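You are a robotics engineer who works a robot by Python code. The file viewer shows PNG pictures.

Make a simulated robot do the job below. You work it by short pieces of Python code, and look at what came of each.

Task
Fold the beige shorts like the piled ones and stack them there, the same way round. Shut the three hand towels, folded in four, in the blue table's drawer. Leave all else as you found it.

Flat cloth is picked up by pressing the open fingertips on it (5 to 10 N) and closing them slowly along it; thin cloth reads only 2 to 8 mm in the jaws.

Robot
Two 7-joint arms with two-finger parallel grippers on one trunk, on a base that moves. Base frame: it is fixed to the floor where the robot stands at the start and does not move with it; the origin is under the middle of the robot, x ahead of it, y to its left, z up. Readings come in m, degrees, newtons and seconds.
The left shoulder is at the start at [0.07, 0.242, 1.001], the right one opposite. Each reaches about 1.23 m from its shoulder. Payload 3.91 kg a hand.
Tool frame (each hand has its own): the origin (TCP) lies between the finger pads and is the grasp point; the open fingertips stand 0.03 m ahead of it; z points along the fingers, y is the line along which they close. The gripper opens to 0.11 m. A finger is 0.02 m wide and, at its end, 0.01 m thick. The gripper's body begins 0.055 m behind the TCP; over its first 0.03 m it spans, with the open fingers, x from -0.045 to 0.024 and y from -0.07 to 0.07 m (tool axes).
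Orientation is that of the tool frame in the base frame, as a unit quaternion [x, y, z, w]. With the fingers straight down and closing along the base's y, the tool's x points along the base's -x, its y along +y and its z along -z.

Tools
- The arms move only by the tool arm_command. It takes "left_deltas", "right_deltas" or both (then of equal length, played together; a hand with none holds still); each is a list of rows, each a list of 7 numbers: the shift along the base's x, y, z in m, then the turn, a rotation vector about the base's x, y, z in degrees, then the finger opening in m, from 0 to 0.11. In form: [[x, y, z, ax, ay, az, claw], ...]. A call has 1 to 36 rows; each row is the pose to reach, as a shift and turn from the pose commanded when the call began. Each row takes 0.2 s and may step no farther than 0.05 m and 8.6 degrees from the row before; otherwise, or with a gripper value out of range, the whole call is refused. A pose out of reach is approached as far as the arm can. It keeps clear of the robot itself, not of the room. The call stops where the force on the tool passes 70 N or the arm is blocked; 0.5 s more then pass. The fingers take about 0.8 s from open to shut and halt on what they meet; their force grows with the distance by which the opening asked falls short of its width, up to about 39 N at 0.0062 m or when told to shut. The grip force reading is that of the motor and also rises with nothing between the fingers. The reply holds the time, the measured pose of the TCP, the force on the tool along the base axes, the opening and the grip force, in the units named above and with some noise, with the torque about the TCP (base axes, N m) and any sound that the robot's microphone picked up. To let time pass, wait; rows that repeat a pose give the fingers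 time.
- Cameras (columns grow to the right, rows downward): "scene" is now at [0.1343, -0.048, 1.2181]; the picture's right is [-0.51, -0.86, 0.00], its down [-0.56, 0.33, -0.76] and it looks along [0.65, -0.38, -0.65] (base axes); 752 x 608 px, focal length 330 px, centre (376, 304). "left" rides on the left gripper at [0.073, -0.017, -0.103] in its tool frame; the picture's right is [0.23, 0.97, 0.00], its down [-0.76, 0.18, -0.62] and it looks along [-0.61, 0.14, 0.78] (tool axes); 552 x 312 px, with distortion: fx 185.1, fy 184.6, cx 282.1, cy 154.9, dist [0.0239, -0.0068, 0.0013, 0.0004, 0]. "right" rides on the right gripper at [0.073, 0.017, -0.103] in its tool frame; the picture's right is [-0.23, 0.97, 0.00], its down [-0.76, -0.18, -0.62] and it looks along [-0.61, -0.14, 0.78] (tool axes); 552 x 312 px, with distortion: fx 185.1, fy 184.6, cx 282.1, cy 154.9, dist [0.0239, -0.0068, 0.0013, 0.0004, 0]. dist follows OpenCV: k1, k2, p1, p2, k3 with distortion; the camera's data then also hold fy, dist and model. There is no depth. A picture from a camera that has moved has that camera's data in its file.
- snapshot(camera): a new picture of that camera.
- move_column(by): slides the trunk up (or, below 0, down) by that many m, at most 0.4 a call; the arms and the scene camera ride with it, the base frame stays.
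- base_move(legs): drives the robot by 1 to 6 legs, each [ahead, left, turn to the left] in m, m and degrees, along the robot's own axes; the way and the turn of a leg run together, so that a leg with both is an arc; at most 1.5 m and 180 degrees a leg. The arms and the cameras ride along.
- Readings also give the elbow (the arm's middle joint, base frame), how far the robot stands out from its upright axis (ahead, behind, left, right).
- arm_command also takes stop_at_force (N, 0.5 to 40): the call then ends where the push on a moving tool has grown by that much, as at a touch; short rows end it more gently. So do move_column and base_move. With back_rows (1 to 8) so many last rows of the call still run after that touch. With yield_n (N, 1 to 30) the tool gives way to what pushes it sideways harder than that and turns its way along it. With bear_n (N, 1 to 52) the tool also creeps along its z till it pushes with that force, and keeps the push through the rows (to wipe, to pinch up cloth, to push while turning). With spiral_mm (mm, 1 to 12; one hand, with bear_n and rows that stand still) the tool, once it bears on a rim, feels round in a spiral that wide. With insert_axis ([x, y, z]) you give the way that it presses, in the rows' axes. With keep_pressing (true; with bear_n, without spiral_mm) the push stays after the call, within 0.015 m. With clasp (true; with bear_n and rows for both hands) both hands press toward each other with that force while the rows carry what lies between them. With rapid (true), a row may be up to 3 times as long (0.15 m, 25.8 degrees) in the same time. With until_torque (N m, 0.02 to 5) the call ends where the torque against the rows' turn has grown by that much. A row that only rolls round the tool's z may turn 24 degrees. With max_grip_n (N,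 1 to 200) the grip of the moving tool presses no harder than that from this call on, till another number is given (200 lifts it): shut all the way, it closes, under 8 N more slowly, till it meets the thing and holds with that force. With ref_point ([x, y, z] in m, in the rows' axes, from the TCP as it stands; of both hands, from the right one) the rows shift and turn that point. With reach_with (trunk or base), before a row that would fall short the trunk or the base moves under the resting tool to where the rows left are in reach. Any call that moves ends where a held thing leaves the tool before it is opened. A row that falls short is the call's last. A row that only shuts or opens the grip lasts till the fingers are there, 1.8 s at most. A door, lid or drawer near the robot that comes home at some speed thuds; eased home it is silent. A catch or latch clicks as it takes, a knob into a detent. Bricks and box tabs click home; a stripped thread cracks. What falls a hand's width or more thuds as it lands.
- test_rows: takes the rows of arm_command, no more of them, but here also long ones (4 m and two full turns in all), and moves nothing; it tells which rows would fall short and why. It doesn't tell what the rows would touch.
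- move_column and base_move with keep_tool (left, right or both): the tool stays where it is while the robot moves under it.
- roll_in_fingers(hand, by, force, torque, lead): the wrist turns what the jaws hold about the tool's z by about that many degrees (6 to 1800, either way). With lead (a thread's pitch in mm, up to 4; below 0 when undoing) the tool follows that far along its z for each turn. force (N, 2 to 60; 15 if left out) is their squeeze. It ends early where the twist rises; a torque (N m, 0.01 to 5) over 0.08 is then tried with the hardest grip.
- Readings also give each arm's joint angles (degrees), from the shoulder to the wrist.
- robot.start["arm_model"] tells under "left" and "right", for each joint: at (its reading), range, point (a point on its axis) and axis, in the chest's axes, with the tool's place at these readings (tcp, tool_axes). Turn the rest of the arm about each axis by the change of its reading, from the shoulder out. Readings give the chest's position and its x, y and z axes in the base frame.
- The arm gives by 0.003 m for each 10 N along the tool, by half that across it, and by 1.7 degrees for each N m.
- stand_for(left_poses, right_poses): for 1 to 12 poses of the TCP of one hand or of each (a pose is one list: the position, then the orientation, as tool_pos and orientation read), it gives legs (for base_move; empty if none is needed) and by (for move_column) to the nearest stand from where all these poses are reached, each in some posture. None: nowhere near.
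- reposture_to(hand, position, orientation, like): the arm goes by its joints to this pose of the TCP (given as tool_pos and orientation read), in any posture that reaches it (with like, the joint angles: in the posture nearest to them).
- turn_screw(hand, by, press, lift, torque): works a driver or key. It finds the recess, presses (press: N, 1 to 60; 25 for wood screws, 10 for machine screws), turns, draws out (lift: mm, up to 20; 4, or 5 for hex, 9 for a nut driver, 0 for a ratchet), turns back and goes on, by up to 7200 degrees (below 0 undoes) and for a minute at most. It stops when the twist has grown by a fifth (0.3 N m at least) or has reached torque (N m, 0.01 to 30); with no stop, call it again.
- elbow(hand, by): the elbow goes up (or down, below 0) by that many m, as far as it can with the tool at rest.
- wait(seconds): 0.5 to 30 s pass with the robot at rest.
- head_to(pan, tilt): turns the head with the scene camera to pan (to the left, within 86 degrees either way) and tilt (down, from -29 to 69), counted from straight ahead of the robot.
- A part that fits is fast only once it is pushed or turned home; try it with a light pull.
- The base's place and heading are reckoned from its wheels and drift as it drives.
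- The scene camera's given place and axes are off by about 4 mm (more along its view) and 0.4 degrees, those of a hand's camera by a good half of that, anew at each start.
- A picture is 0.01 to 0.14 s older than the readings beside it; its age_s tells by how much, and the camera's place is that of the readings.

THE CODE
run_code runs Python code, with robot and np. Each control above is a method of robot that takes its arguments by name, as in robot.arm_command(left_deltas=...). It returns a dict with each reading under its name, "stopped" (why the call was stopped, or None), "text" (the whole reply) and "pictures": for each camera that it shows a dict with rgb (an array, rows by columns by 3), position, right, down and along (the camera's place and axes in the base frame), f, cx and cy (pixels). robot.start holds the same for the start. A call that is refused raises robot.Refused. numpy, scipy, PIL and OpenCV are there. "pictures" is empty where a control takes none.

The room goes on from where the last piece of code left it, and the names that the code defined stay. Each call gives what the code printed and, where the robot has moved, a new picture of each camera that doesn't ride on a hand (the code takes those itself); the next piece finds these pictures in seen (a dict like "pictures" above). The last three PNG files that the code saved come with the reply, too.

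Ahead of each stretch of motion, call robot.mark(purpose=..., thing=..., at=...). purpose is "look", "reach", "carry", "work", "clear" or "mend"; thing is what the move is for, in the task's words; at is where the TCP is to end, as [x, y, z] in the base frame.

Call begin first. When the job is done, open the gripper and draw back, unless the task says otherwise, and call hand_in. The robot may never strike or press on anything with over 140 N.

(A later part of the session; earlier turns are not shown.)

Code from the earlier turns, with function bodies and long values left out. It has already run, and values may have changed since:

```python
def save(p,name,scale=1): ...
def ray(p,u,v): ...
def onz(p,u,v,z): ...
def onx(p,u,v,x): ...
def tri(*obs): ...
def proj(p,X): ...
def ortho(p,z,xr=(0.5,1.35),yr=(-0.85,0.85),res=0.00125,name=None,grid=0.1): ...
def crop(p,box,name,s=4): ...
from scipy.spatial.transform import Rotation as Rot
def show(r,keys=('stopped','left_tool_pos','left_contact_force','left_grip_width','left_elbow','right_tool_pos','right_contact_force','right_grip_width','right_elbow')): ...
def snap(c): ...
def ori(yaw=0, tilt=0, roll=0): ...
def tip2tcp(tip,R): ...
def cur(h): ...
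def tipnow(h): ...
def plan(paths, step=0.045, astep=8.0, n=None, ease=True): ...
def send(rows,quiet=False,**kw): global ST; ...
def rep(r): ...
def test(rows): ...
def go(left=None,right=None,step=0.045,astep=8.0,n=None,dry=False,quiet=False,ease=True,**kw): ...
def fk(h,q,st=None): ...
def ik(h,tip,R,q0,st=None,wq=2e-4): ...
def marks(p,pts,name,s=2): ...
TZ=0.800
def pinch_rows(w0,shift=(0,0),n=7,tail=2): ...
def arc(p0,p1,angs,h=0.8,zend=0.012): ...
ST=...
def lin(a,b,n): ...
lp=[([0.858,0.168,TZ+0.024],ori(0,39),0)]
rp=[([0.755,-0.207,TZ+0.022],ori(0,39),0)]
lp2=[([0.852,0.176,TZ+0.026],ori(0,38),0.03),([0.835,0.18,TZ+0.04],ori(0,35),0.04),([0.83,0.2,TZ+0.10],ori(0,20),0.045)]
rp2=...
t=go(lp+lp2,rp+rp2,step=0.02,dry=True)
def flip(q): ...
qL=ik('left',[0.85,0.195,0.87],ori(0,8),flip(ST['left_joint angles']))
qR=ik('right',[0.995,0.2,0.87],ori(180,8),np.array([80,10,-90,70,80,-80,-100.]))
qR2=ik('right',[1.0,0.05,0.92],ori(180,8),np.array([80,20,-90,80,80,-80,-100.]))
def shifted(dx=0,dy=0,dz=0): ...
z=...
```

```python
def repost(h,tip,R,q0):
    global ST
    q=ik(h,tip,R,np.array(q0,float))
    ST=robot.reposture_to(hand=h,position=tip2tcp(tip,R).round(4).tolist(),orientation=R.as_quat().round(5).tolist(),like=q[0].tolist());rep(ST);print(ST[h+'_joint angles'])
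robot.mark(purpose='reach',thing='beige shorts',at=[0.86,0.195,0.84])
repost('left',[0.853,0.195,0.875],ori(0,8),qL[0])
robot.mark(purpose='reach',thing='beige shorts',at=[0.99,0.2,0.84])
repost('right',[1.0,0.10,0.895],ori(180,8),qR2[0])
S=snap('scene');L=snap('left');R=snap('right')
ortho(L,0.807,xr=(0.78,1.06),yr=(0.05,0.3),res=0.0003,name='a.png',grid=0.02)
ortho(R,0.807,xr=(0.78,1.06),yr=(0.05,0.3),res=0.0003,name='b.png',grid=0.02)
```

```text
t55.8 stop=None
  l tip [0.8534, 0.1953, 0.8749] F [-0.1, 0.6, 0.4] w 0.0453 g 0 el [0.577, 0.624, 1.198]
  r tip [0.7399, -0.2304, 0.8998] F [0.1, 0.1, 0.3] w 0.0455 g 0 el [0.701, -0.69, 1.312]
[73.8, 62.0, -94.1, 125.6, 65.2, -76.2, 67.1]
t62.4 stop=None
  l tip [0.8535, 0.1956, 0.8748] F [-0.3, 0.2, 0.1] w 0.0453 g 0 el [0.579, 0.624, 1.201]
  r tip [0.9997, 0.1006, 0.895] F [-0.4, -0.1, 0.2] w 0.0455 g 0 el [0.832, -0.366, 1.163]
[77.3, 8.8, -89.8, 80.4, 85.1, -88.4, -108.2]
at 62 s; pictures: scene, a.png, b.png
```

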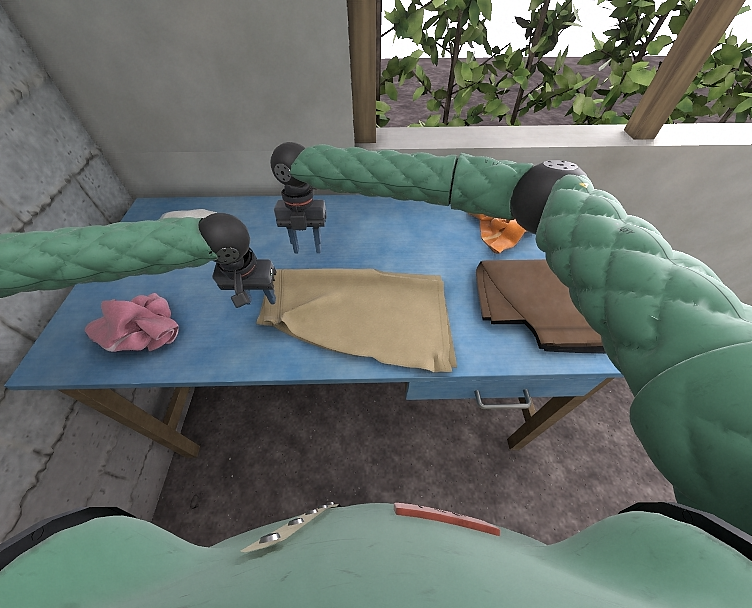

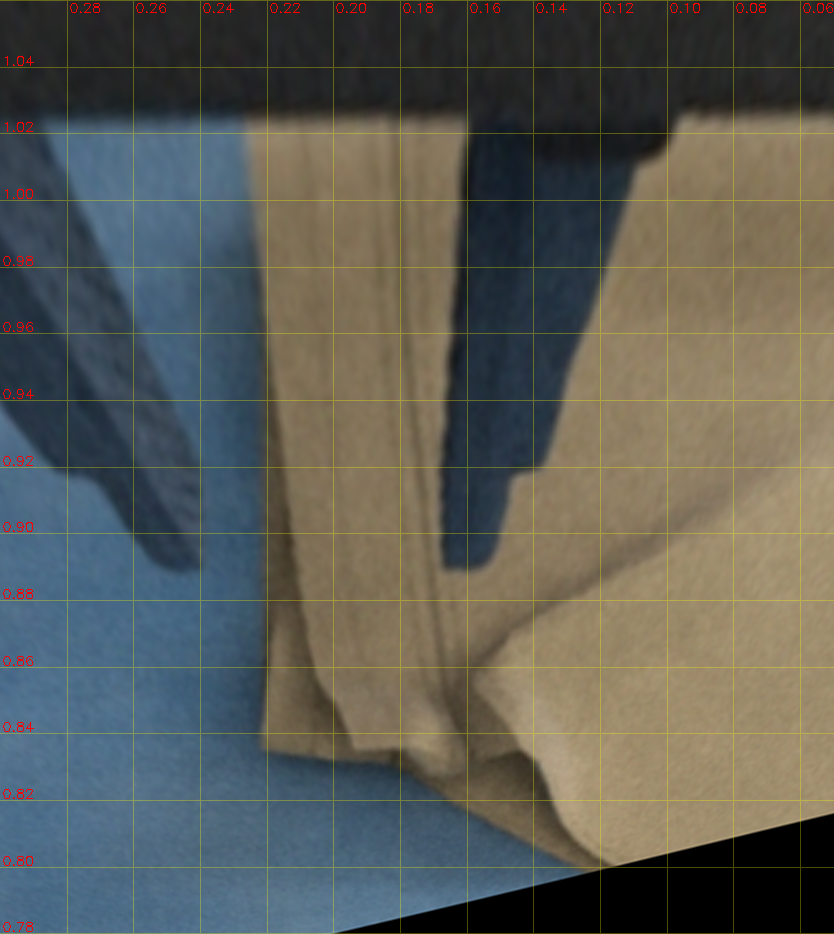

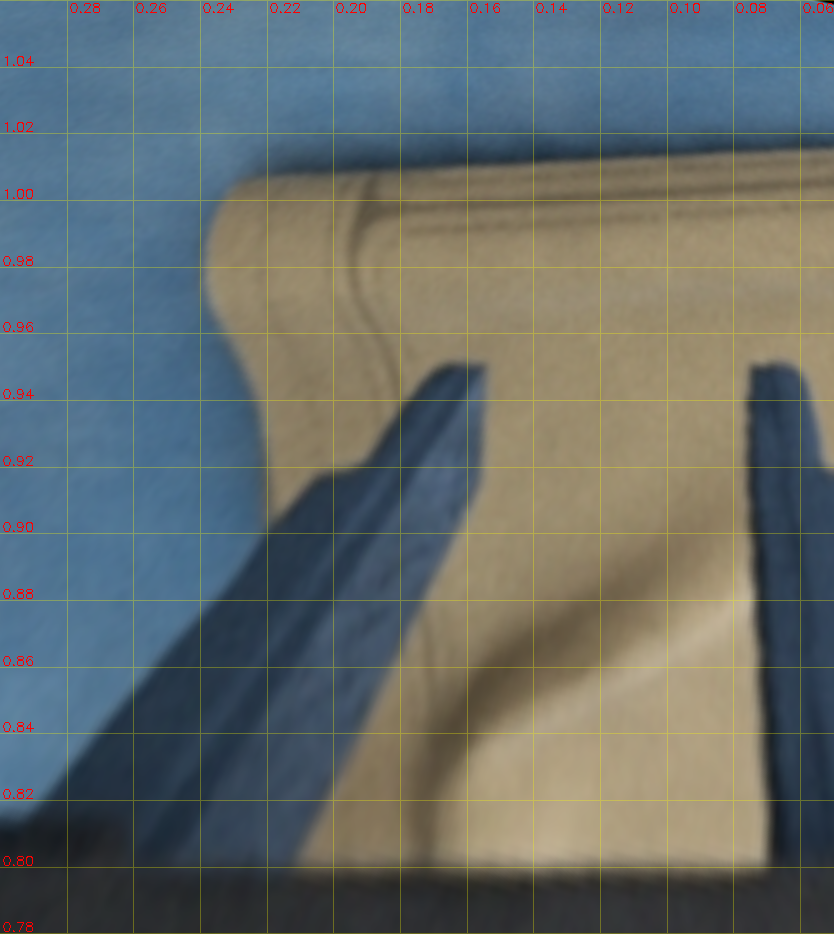

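```python
lp=[([0.856,0.193,TZ+0.05],ori(0,8,-2),0.044),([0.858,0.192,TZ+0.018],ori(0,8,-4),0.044)]
rp=[([0.99,0.185,TZ+0.06],ori(180,8),0.044),([0.987,0.190,TZ+0.022],ori(180,8),0.044)]
t=go(lp,rp,step=0.03,dry=True)
if 'every row' in t['text']:
    r=go(lp,rp,step=0.03)
    r=send({'left':[z(0.044)]*4,'right':[z(0.044)]*4},bear_n=8)
    print(r['left_ft_torque'],r['right_ft_torque'])
    L=snap('left');R=snap('right');save(L,'a.png',2);save(R,'b.png',2)
```

```text
5 rows
TEST every row is in reach
t64.3 stop=None
  l tip [0.8571, 0.1917, 0.8176] F [-0.3, 0.8, 0.1] w 0.0444 g 0 el [0.576, 0.62, 1.177]
  r tip [0.9878, 0.1896, 0.8216] F [0.2, -0.2, 0.1] w 0.0425 g 1 el [0.822, -0.274, 1.124]
   ["left joints allow a turn about the tool's z of: [250.0, -110.0]", "right joints allow a turn about the tool's z of: [300.0, -60.0]"]
Traceback (most recent call last):
  File "code24", line 7, in <module>
    r=send({'left':[z(0.044)]*4,'right':[z(0.044)]*4},bear_n=8)
                    ~^^^^^^^
TypeError: 'float' object is not callable
at 64 s; pictures: scene
```

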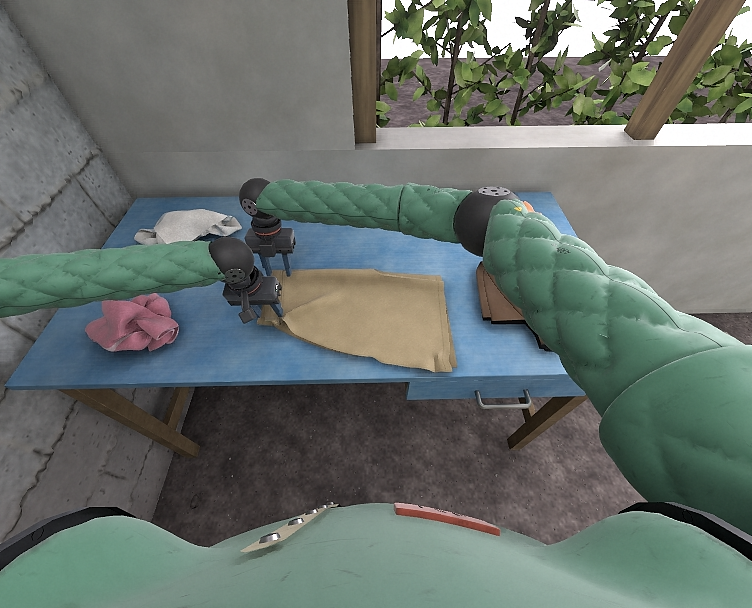

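```python
def still(w,n=4): return [[0,0,0,0,0,0,w] for _ in range(n)]
r=send({'left':still(0.044,5),'right':still(0.044,5)},bear_n=8)
print(r['left_ft_torque'],r['right_ft_torque'])
L=snap('left');R=snap('right');save(L,'a.png',2);save(R,'b.png',2)
```

```text
t65.7 stop=None
  l tip [0.8595, 0.191, 0.8062] F [-1.0, 0.7, 2.1] w 0.0444 g 0 el [0.579, 0.617, 1.171]
  r tip [0.9854, 0.1891, 0.8076] F [0.5, -0.3, 2.7] w 0.0425 g 0 el [0.819, -0.273, 1.116]
   ["left joints allow a turn about the tool's z of: [250.0, -110.0]", "right joints allow a turn about the tool's z of: [290.0, -60.0]"]
[-0.05, -0.02, 0.0] [-0.01, 0.03, -0.01]
at 66 s; pictures: scene, a.png, b.png
```

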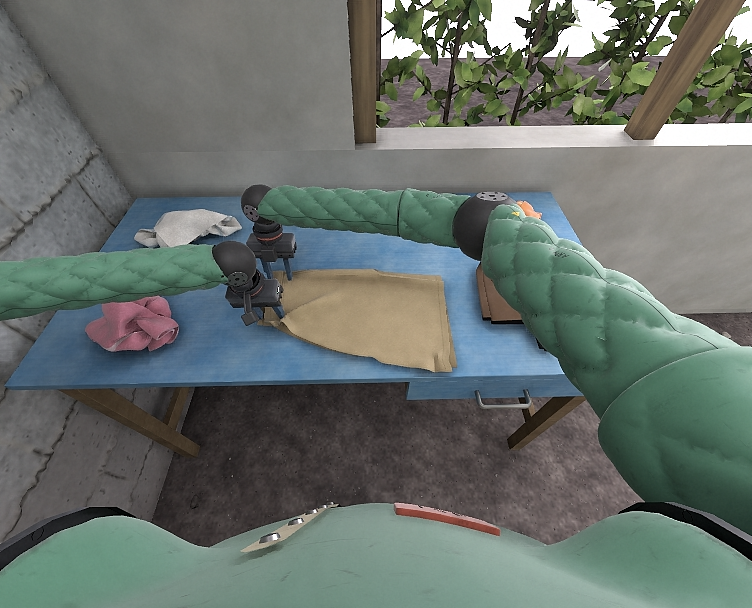

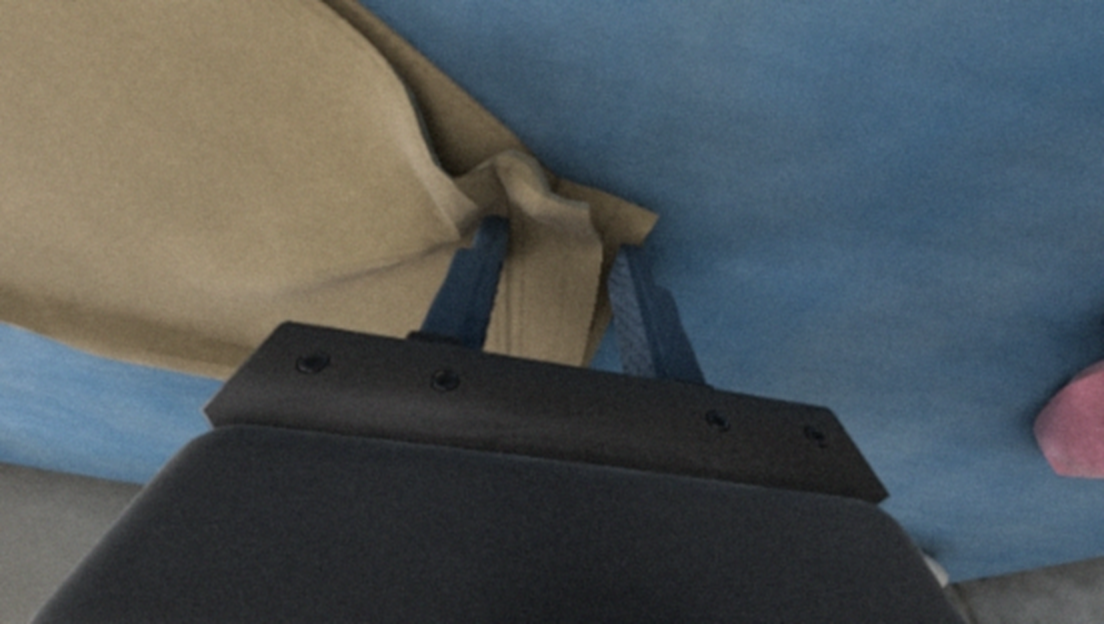

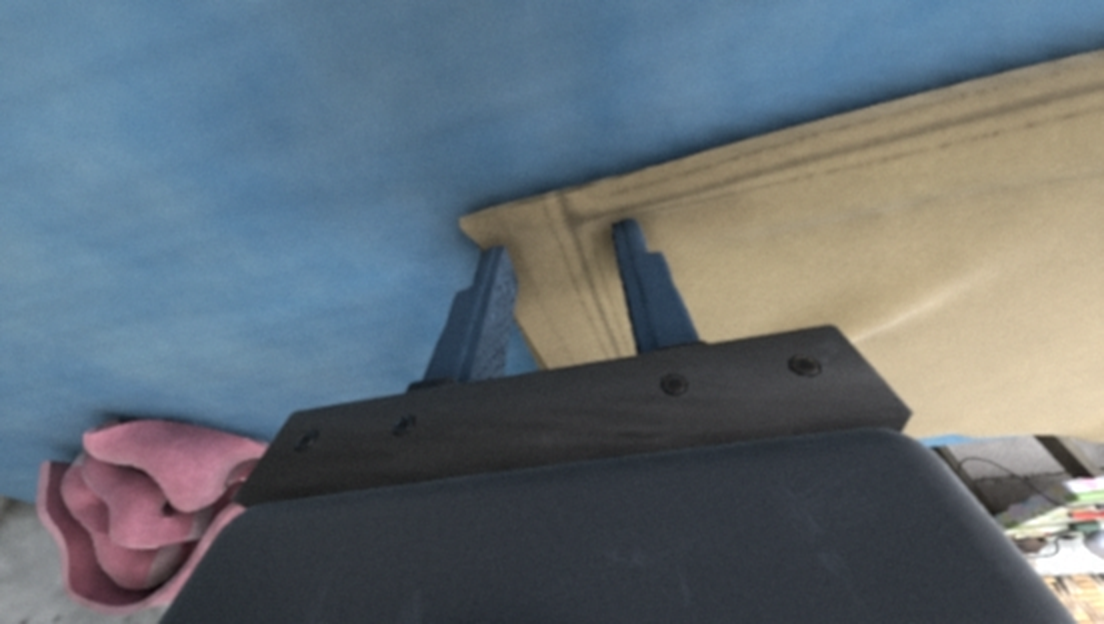

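```python
robot.mark(purpose='work',thing='beige shorts',at=[0.985,0.175,0.837])
r=send({'left':still(0.044,2)+pinch_rows(0.044,(0,-0.013)),'right':still(0.044,2)+pinch_rows(0.044,(0,-0.013))},bear_n=8)
print(r['left_ft_torque'],r['right_ft_torque'])
L=snap('left');R=snap('right');save(L,'a.png',2);save(R,'b.png',2)
```

```text
t68.2 stop=None
  l tip [0.8605, 0.1789, 0.8066] F [0.8, 3.3, 8.4] w 0.0066 g 14 el [0.588, 0.611, 1.167]
  r tip [0.9851, 0.1771, 0.8066] F [-1.6, 1.7, 6.8] w 0.0048 g 39 el [0.82, -0.285, 1.114]
   ["left joints allow a turn about the tool's z of: [250.0, -110.0]", "right joints allow a turn about the tool's z of: [290.0, -60.0]"]
[-0.07, -0.09, -0.01] [0.07, 0.06, -0.02]
at 68 s; pictures: scene, a.png, b.png
```

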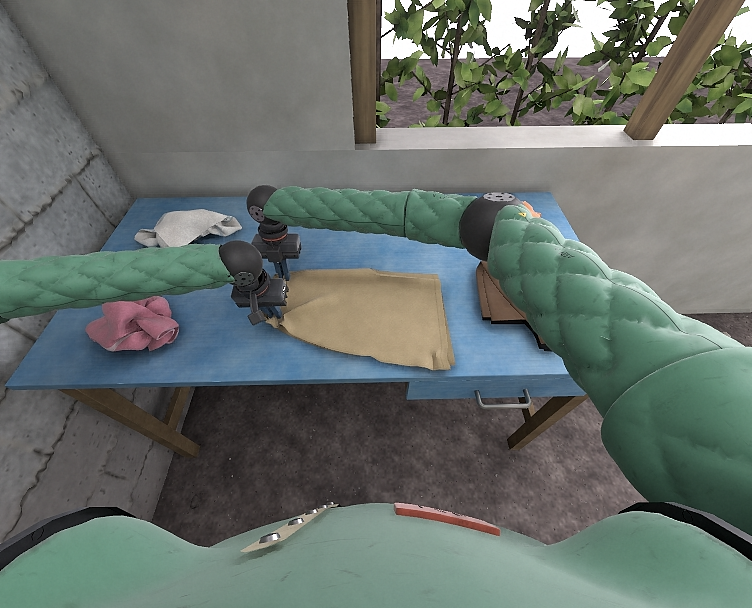

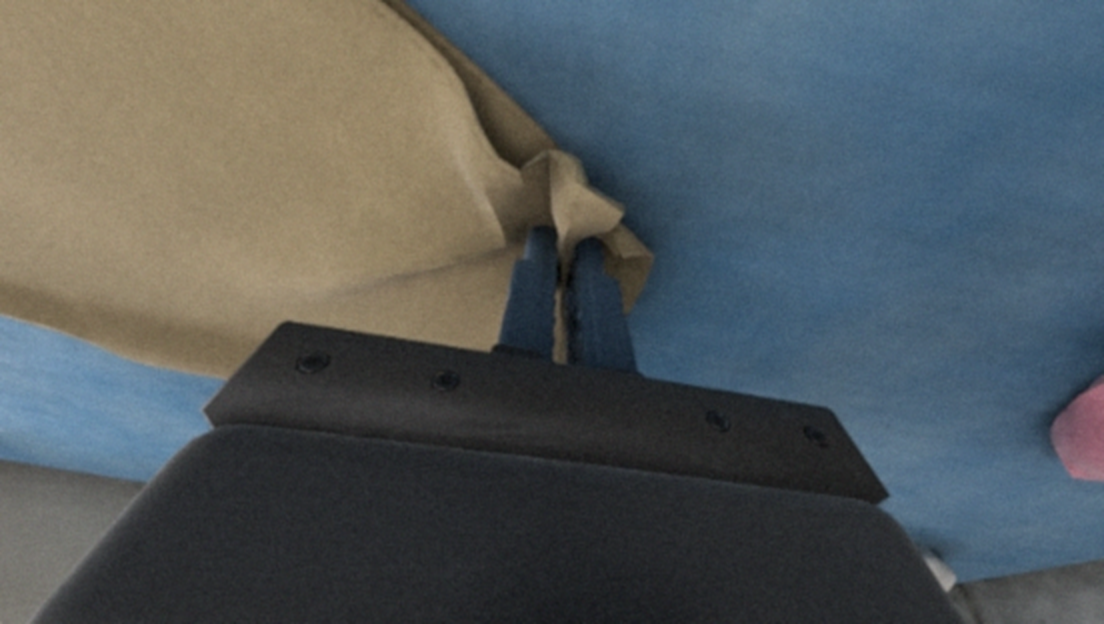

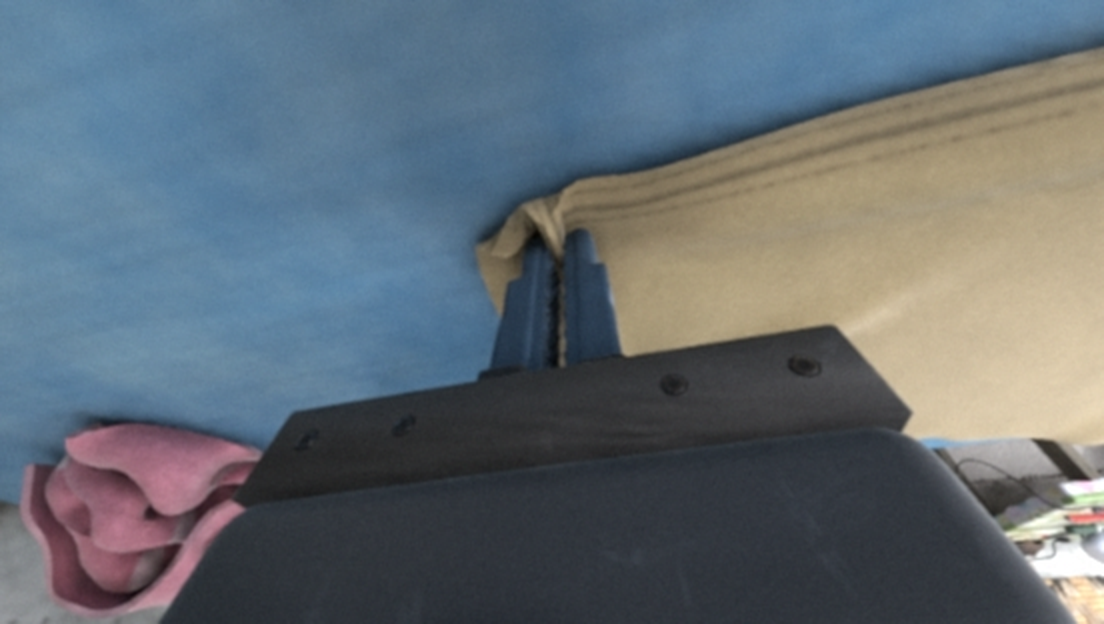

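```python
robot.mark(purpose='carry',thing='beige shorts',at=[0.82,-0.55,1.35])
PL0=tipnow('left');PR0=tipnow('right')
d1=np.array([0,-0.008,0.03]);d2=np.array([0,-0.06,0.10])
r=go([(PL0+d1,ori(0,8,-2),0),(PL0+d2,ori(0,8,0),0)],[(PR0+d1,ori(180,8),0),(PR0+d2,ori(180,8),0)],step=0.025)
S=snap('scene');crop(S,(180,160,480,400),'c.png',4)
L=snap('left');R=snap('right');save(L,'a.png',2);save(R,'b.png',2)
```

```text
t69.6 stop=None
  l tip [0.8598, 0.1184, 0.9037] F [0.2, 0.4, -1.0] w 0.0061 g 12 el [0.641, 0.579, 1.193]
  r tip [0.9847, 0.1171, 0.9031] F [-1.5, 0.1, -1.0] w 0.0046 g 39 el [0.833, -0.354, 1.162]
   ["left joints allow a turn about the tool's z of: [250.0, -100.0]", "right joints allow a turn about the tool's z of: [280.0, -60.0]"]
at 70 s; pictures: scene, c.png, a.png, b.png
```

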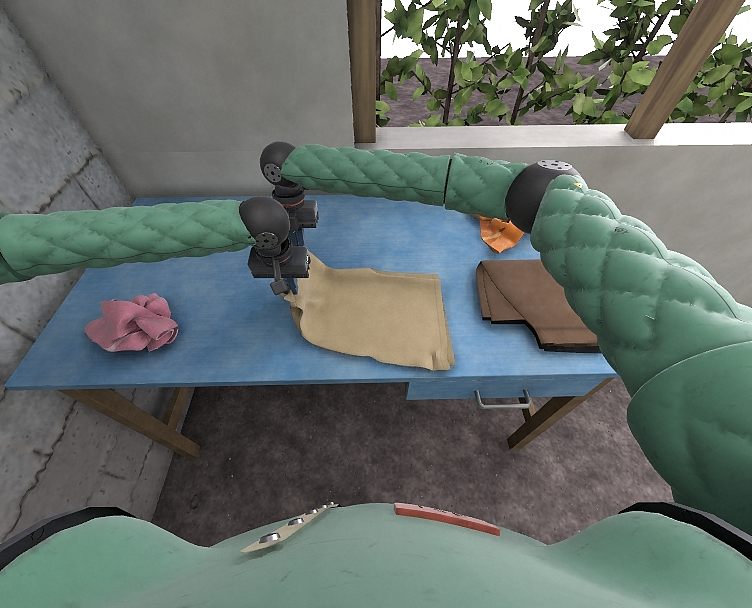

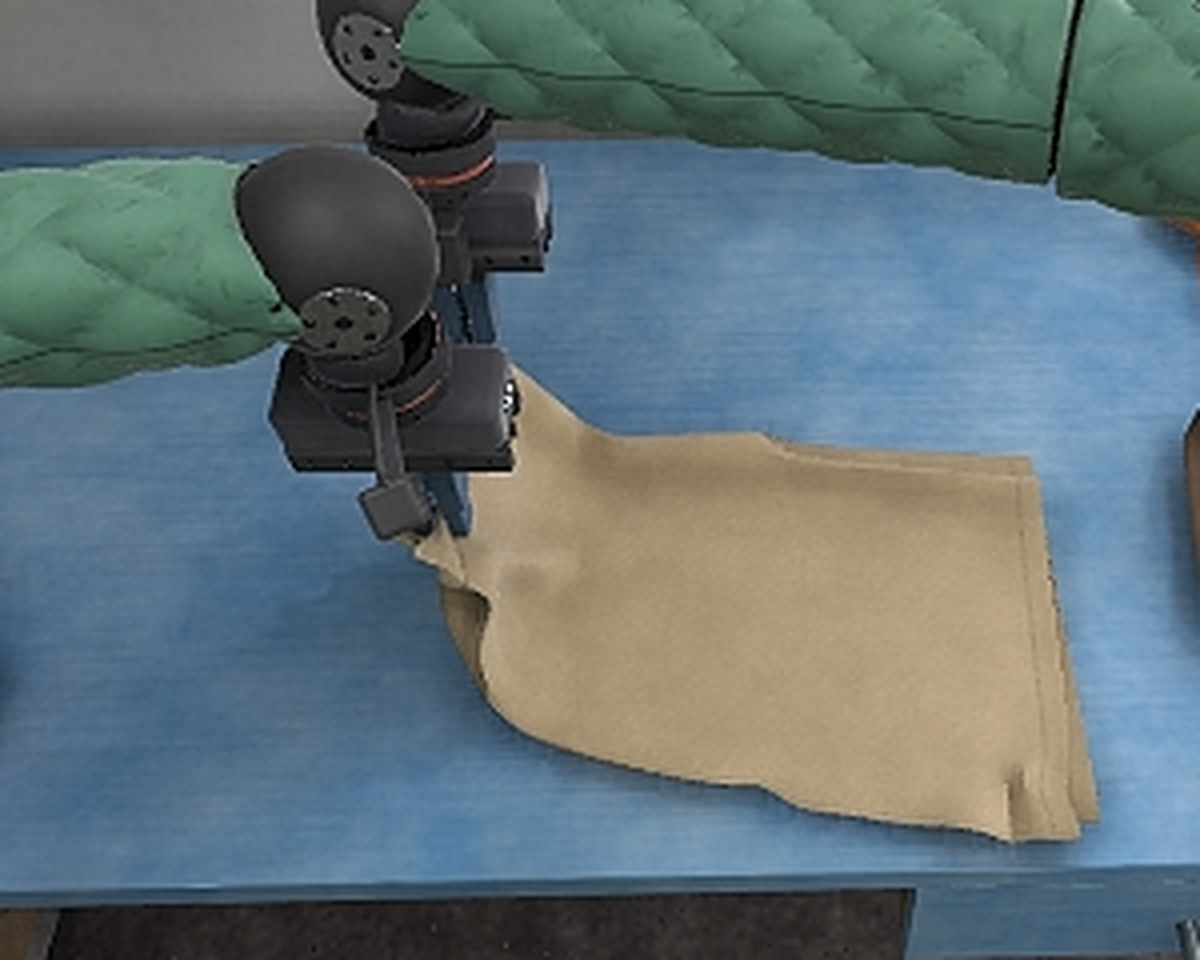

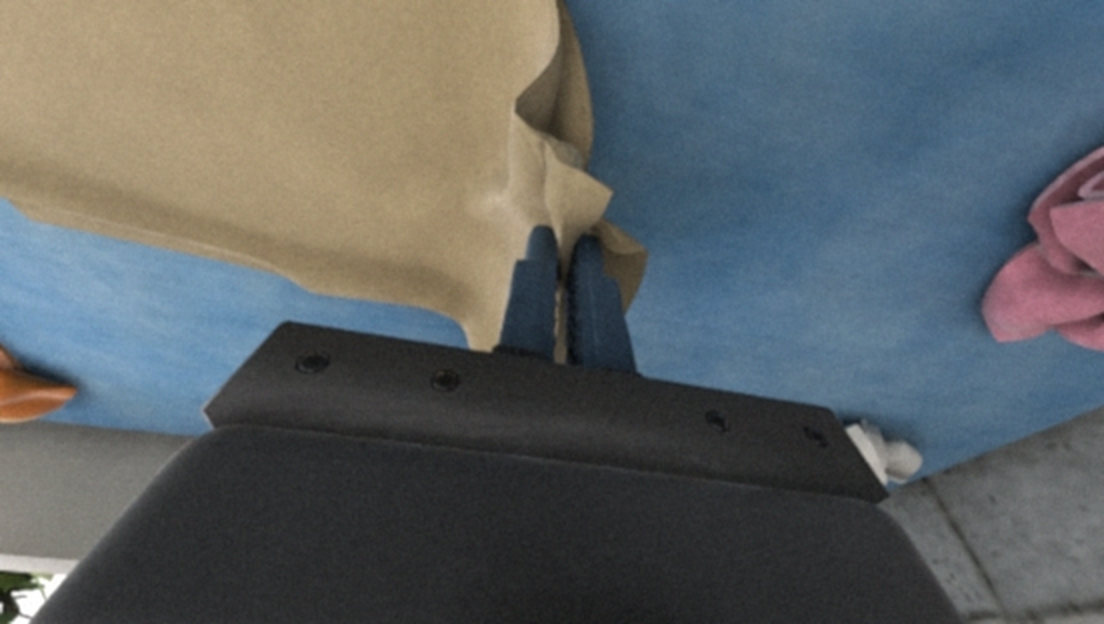

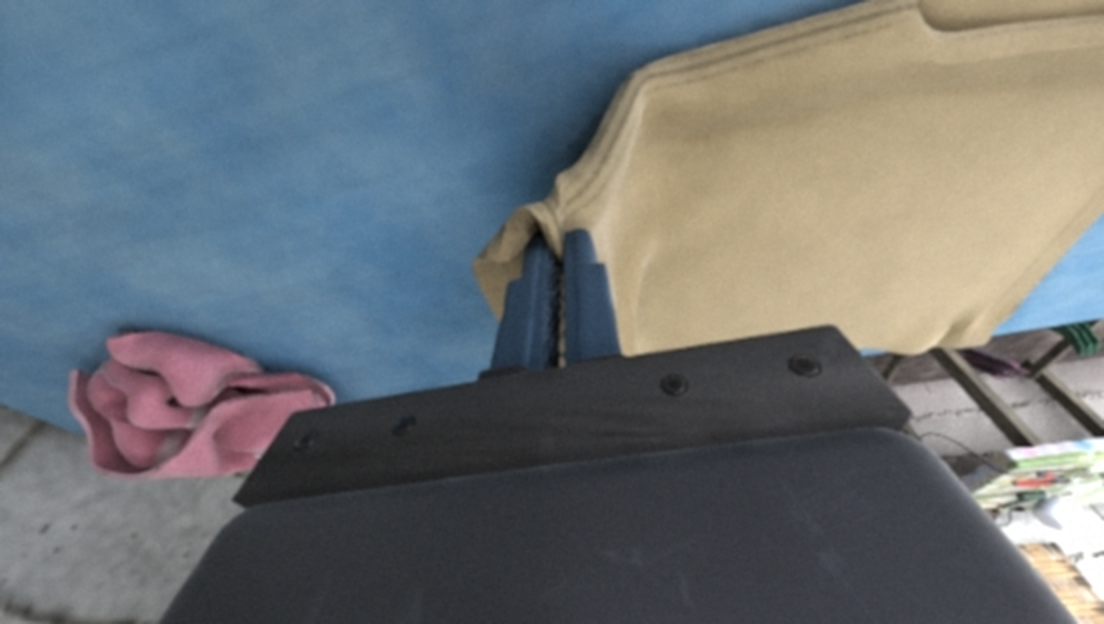

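```python
HW=0.0625
def pair(c,ang,lean=0,wl=0,wr=0,tl=8):
    # c: midpoint of tips; ang: turn about z; lean>0: fingers point to the (turned) +y, i.e. +x after -90
    e=Rot.from_euler('z',ang,degrees=True).apply([1,0,0]);c=np.array(c,float)
    Rz=Rot.from_euler('z',ang,degrees=True)*Rot.from_euler('x',lean,degrees=True)
    return (c-HW*e,Rz*ori(0,tl),wl),(c+HW*e,Rz*ori(180,tl),wr)
def pairs(lst): 
    a=[pair(*x) for x in lst]; return [i[0] for i in a],[i[1] for i in a]
up=[([0.922,-0.05,1.085],0),([0.922,-0.20,1.25],-5),([0.88,-0.36,1.30],-45),([0.795,-0.552,1.30],-90)]
down=[([0.83,-0.552,1.265],-90),([1.035,-0.552,1.065],-90,10),([0.83,-0.552,0.865],-90,35)]
go(*pairs(up),dry=True);go(*pairs(up+down),dry=True)
```

```text
24 rows
TEST every row is in reach
48 rows
TEST every row is in reach
at 70 s; pictures: scene
```

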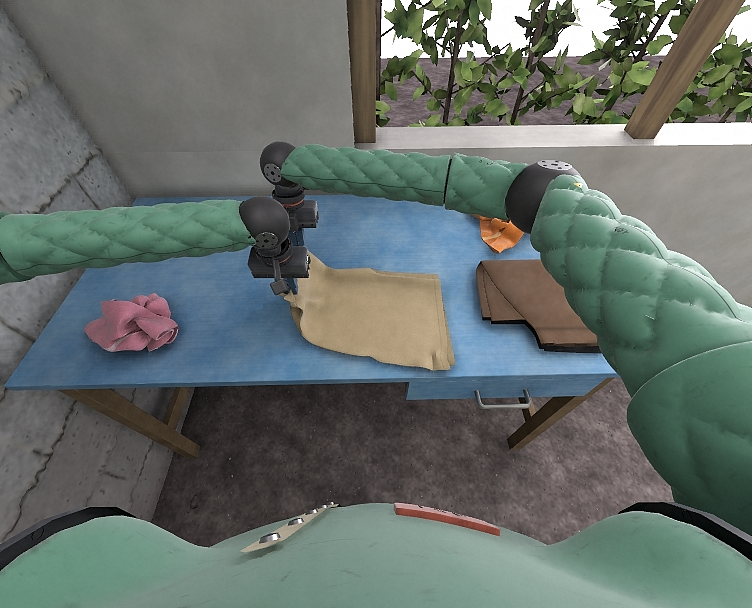

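```python
up=[([0.922,-0.05,1.085],0),([0.922,-0.19,1.25],-3),([0.905,-0.27,1.295],-22),([0.88,-0.36,1.305],-45),([0.84,-0.46,1.305],-68),([0.80,-0.552,1.30],-90)]
r=go(*pairs(up),step=0.04)
ST=robot.head_to(pan=-25,tilt=45)
S=snap('scene');save(S,'c.png',2)
L=snap('left');R=snap('right');save(L,'a.png',2);save(R,'b.png',2)
```

```text
t75.9 stop=None
  l tip [0.7982, -0.4917, 1.2999] F [-0.3, -0.9, -2.1] w 0.0050 g 39 el [0.8181, 0.03, 1.387]
  r tip [0.799, -0.6169, 1.301] F [0.0, 1.3, -1.0] w 0.0044 g 39 el [0.388, -0.856, 1.319]
   ["left joints allow a turn about the tool's z of: [170.0, -170.0]", "right joints allow a turn about the tool's z of: [220.0, -110.0]"]
at 78 s; pictures: scene, c.png, a.png, b.png
```

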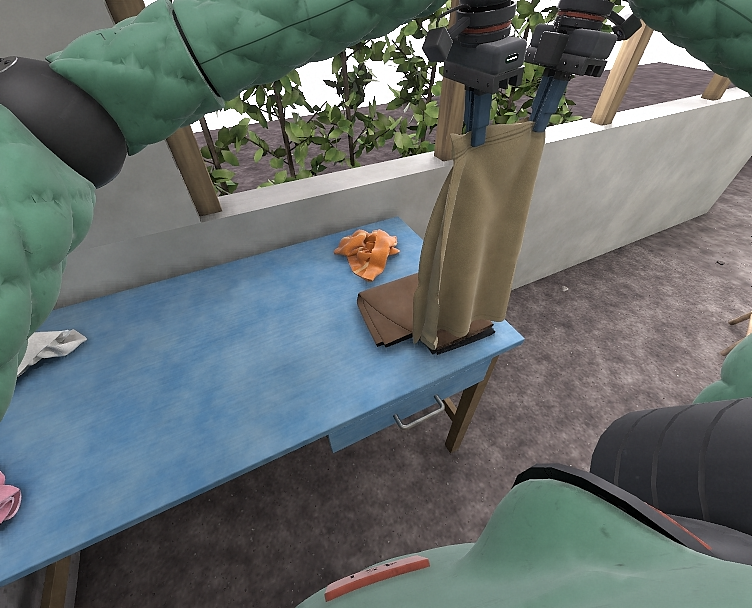

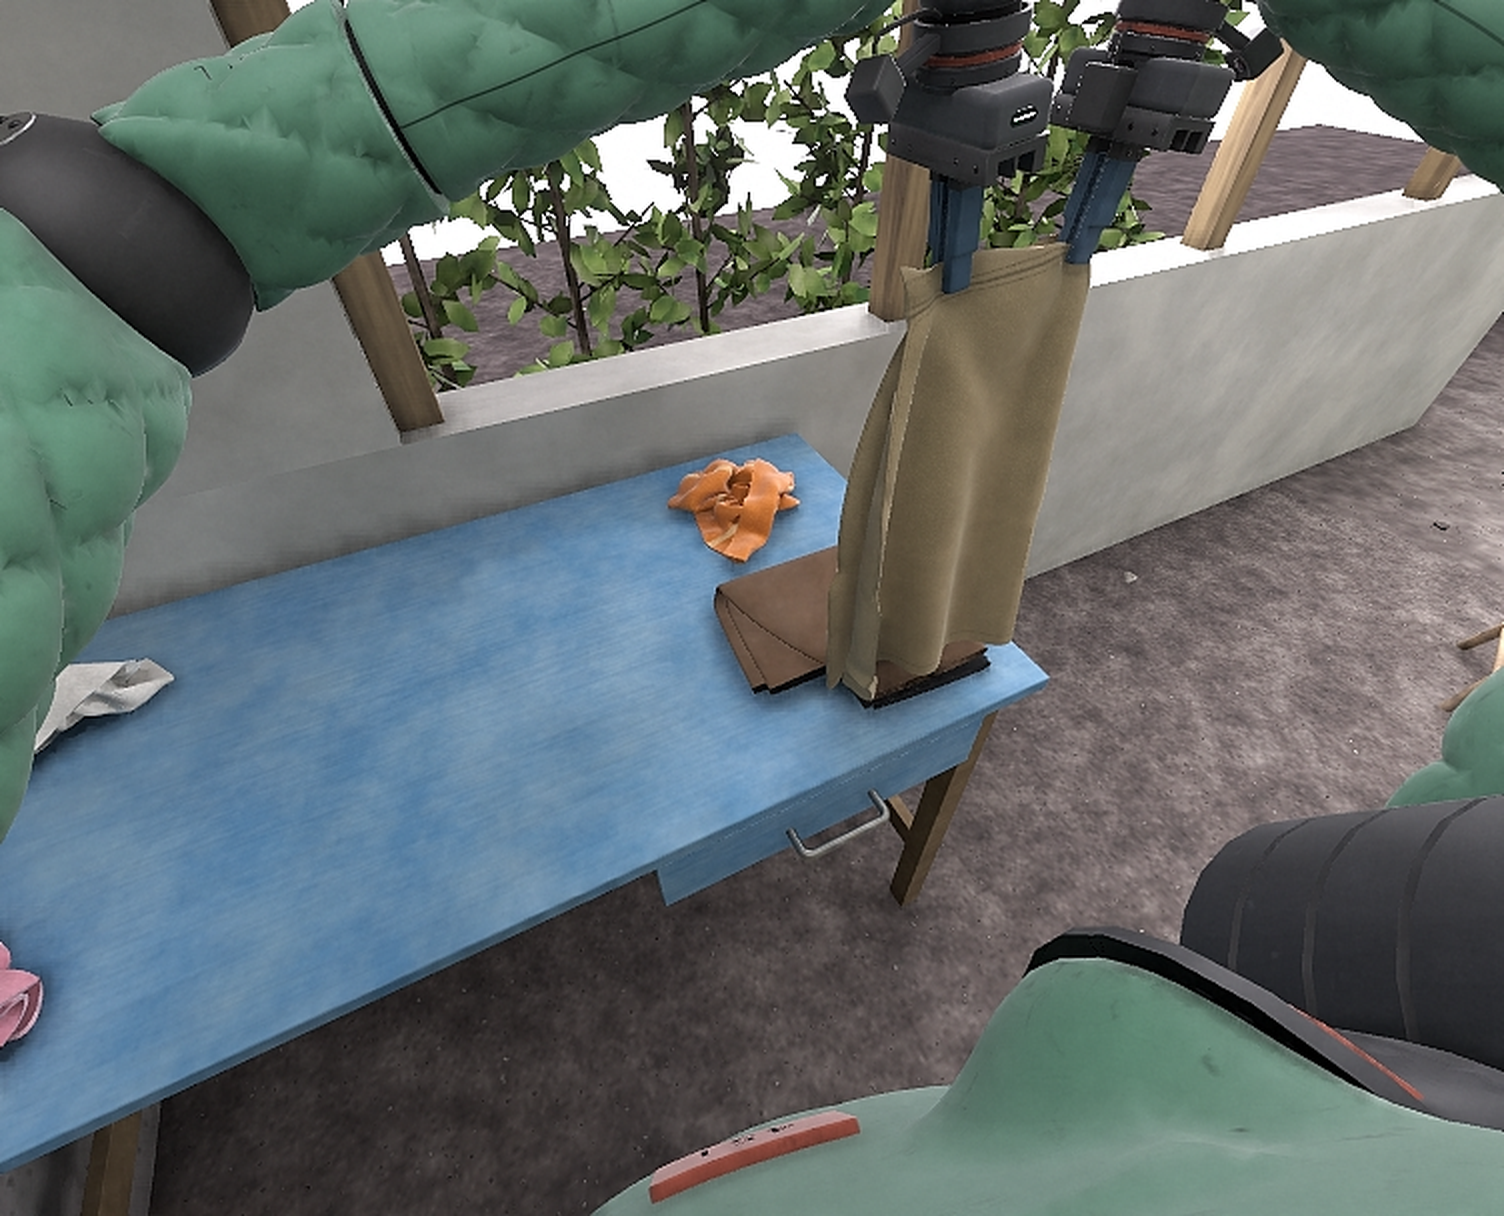

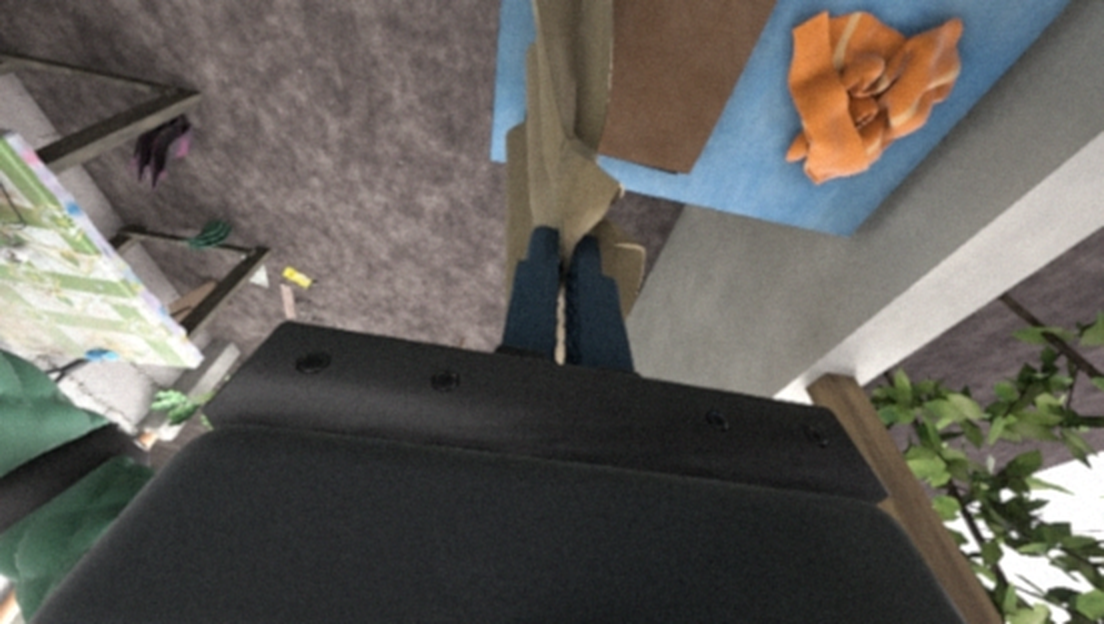

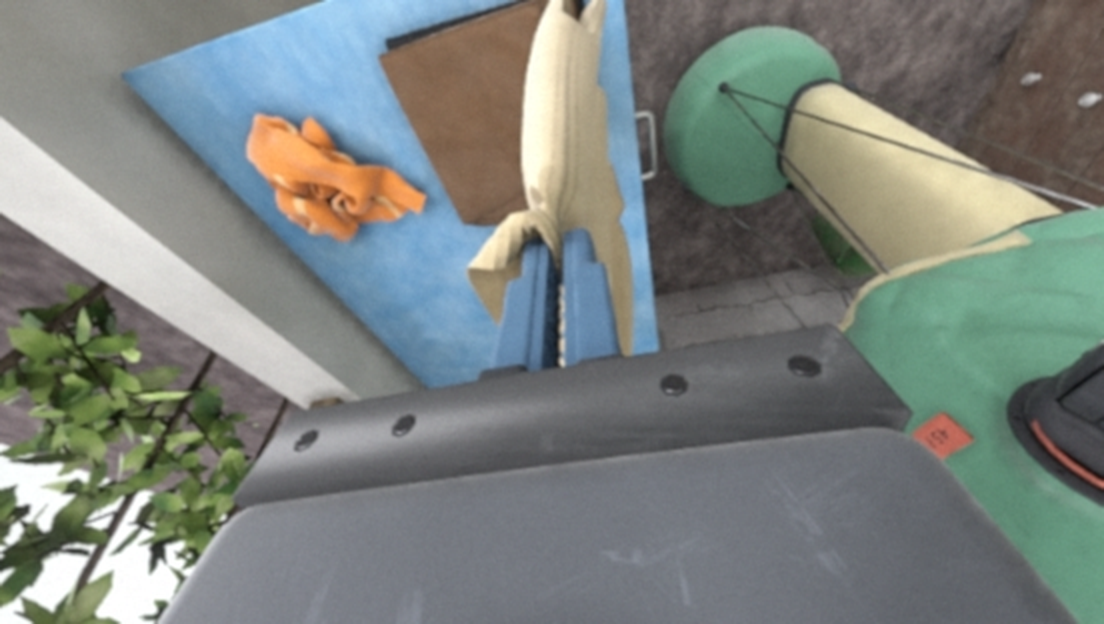

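```python
crop(S,(340,220,540,380),'a.png',6)
for uv in [(1012,643),(938,672),(872,700),(830,687)]:
    print([onx(S,uv[0]/2,uv[1]/2,x).round(3).tolist() for x in (0.77,0.80,0.83)])
```

```text
[[0.77, -0.703, 0.802], [0.8, -0.746, 0.75], [0.83, -0.79, 0.699]]
[[0.77, -0.578, 0.804], [0.8, -0.612, 0.752], [0.83, -0.647, 0.7]]
[[0.77, -0.476, 0.8], [0.8, -0.503, 0.748], [0.83, -0.529, 0.696]]
[[0.77, -0.408, 0.864], [0.8, -0.429, 0.817], [0.83, -0.451, 0.77]]
at 78 s; pictures: a.png
```

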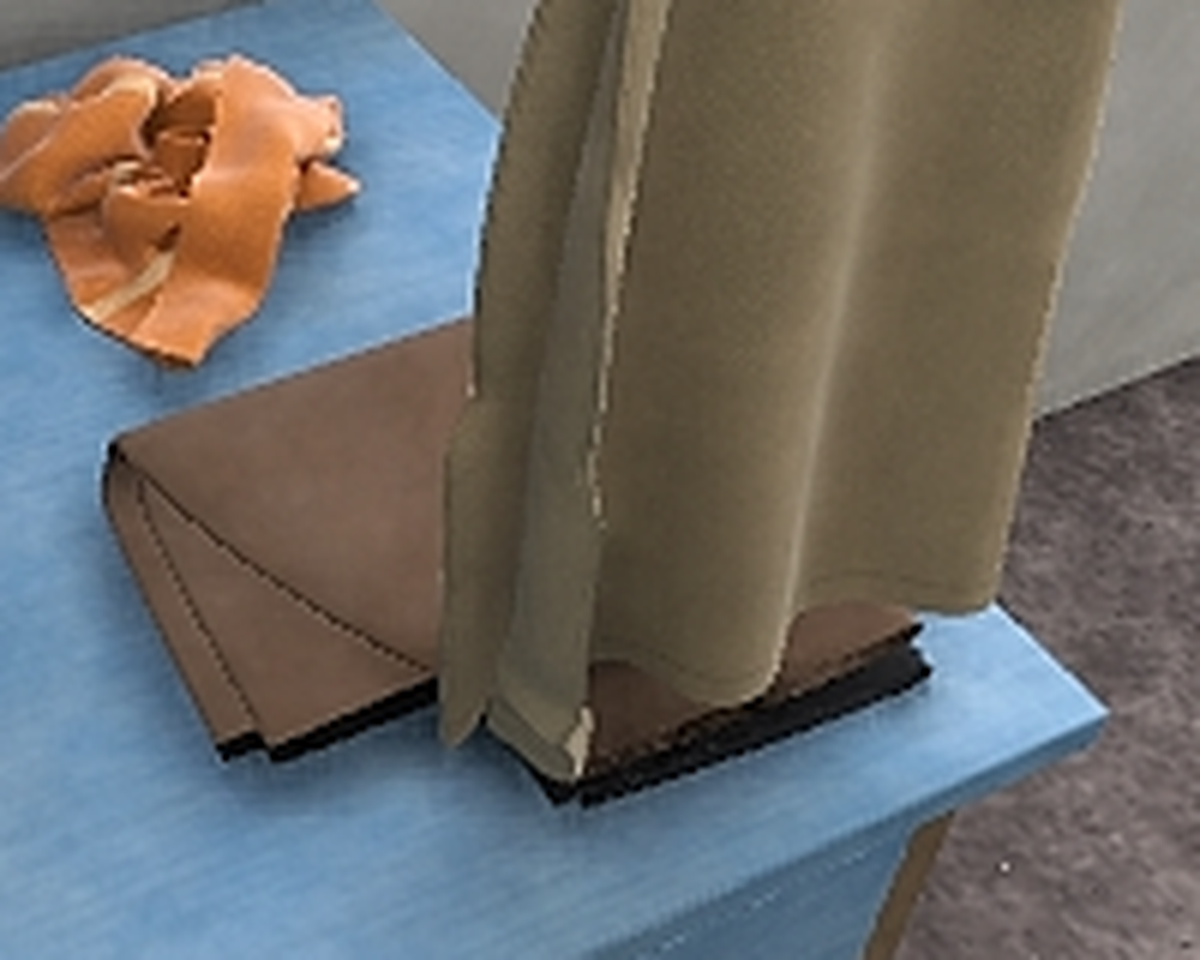

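```python
r=go(*pairs([([0.835,-0.552,1.275],-90),([0.90,-0.552,1.235],-90,-3),([0.97,-0.552,1.16],-90,-5)]),step=0.025)
S=snap('scene');crop(S,(320,160,560,380),'c.png',5)
L=snap('left');R=snap('right');save(L,'a.png',2);save(R,'b.png',2)
```

```text
t80.9 stop=None
  l tip [0.973, -0.4883, 1.1589] F [-0.1, -0.5, -1.6] w 0.0050 g 39 el [0.826, 0.02, 1.302]
  r tip [0.973, -0.6127, 1.1595] F [-0.2, 0.5, -0.5] w 0.0044 g 39 el [0.516, -0.819, 1.329]
   ["left joints allow a turn about the tool's z of: [150.0, -190.0]", "right joints allow a turn about the tool's z of: [230.0, -110.0]"]
at 81 s; pictures: scene, c.png, a.png, b.png
```

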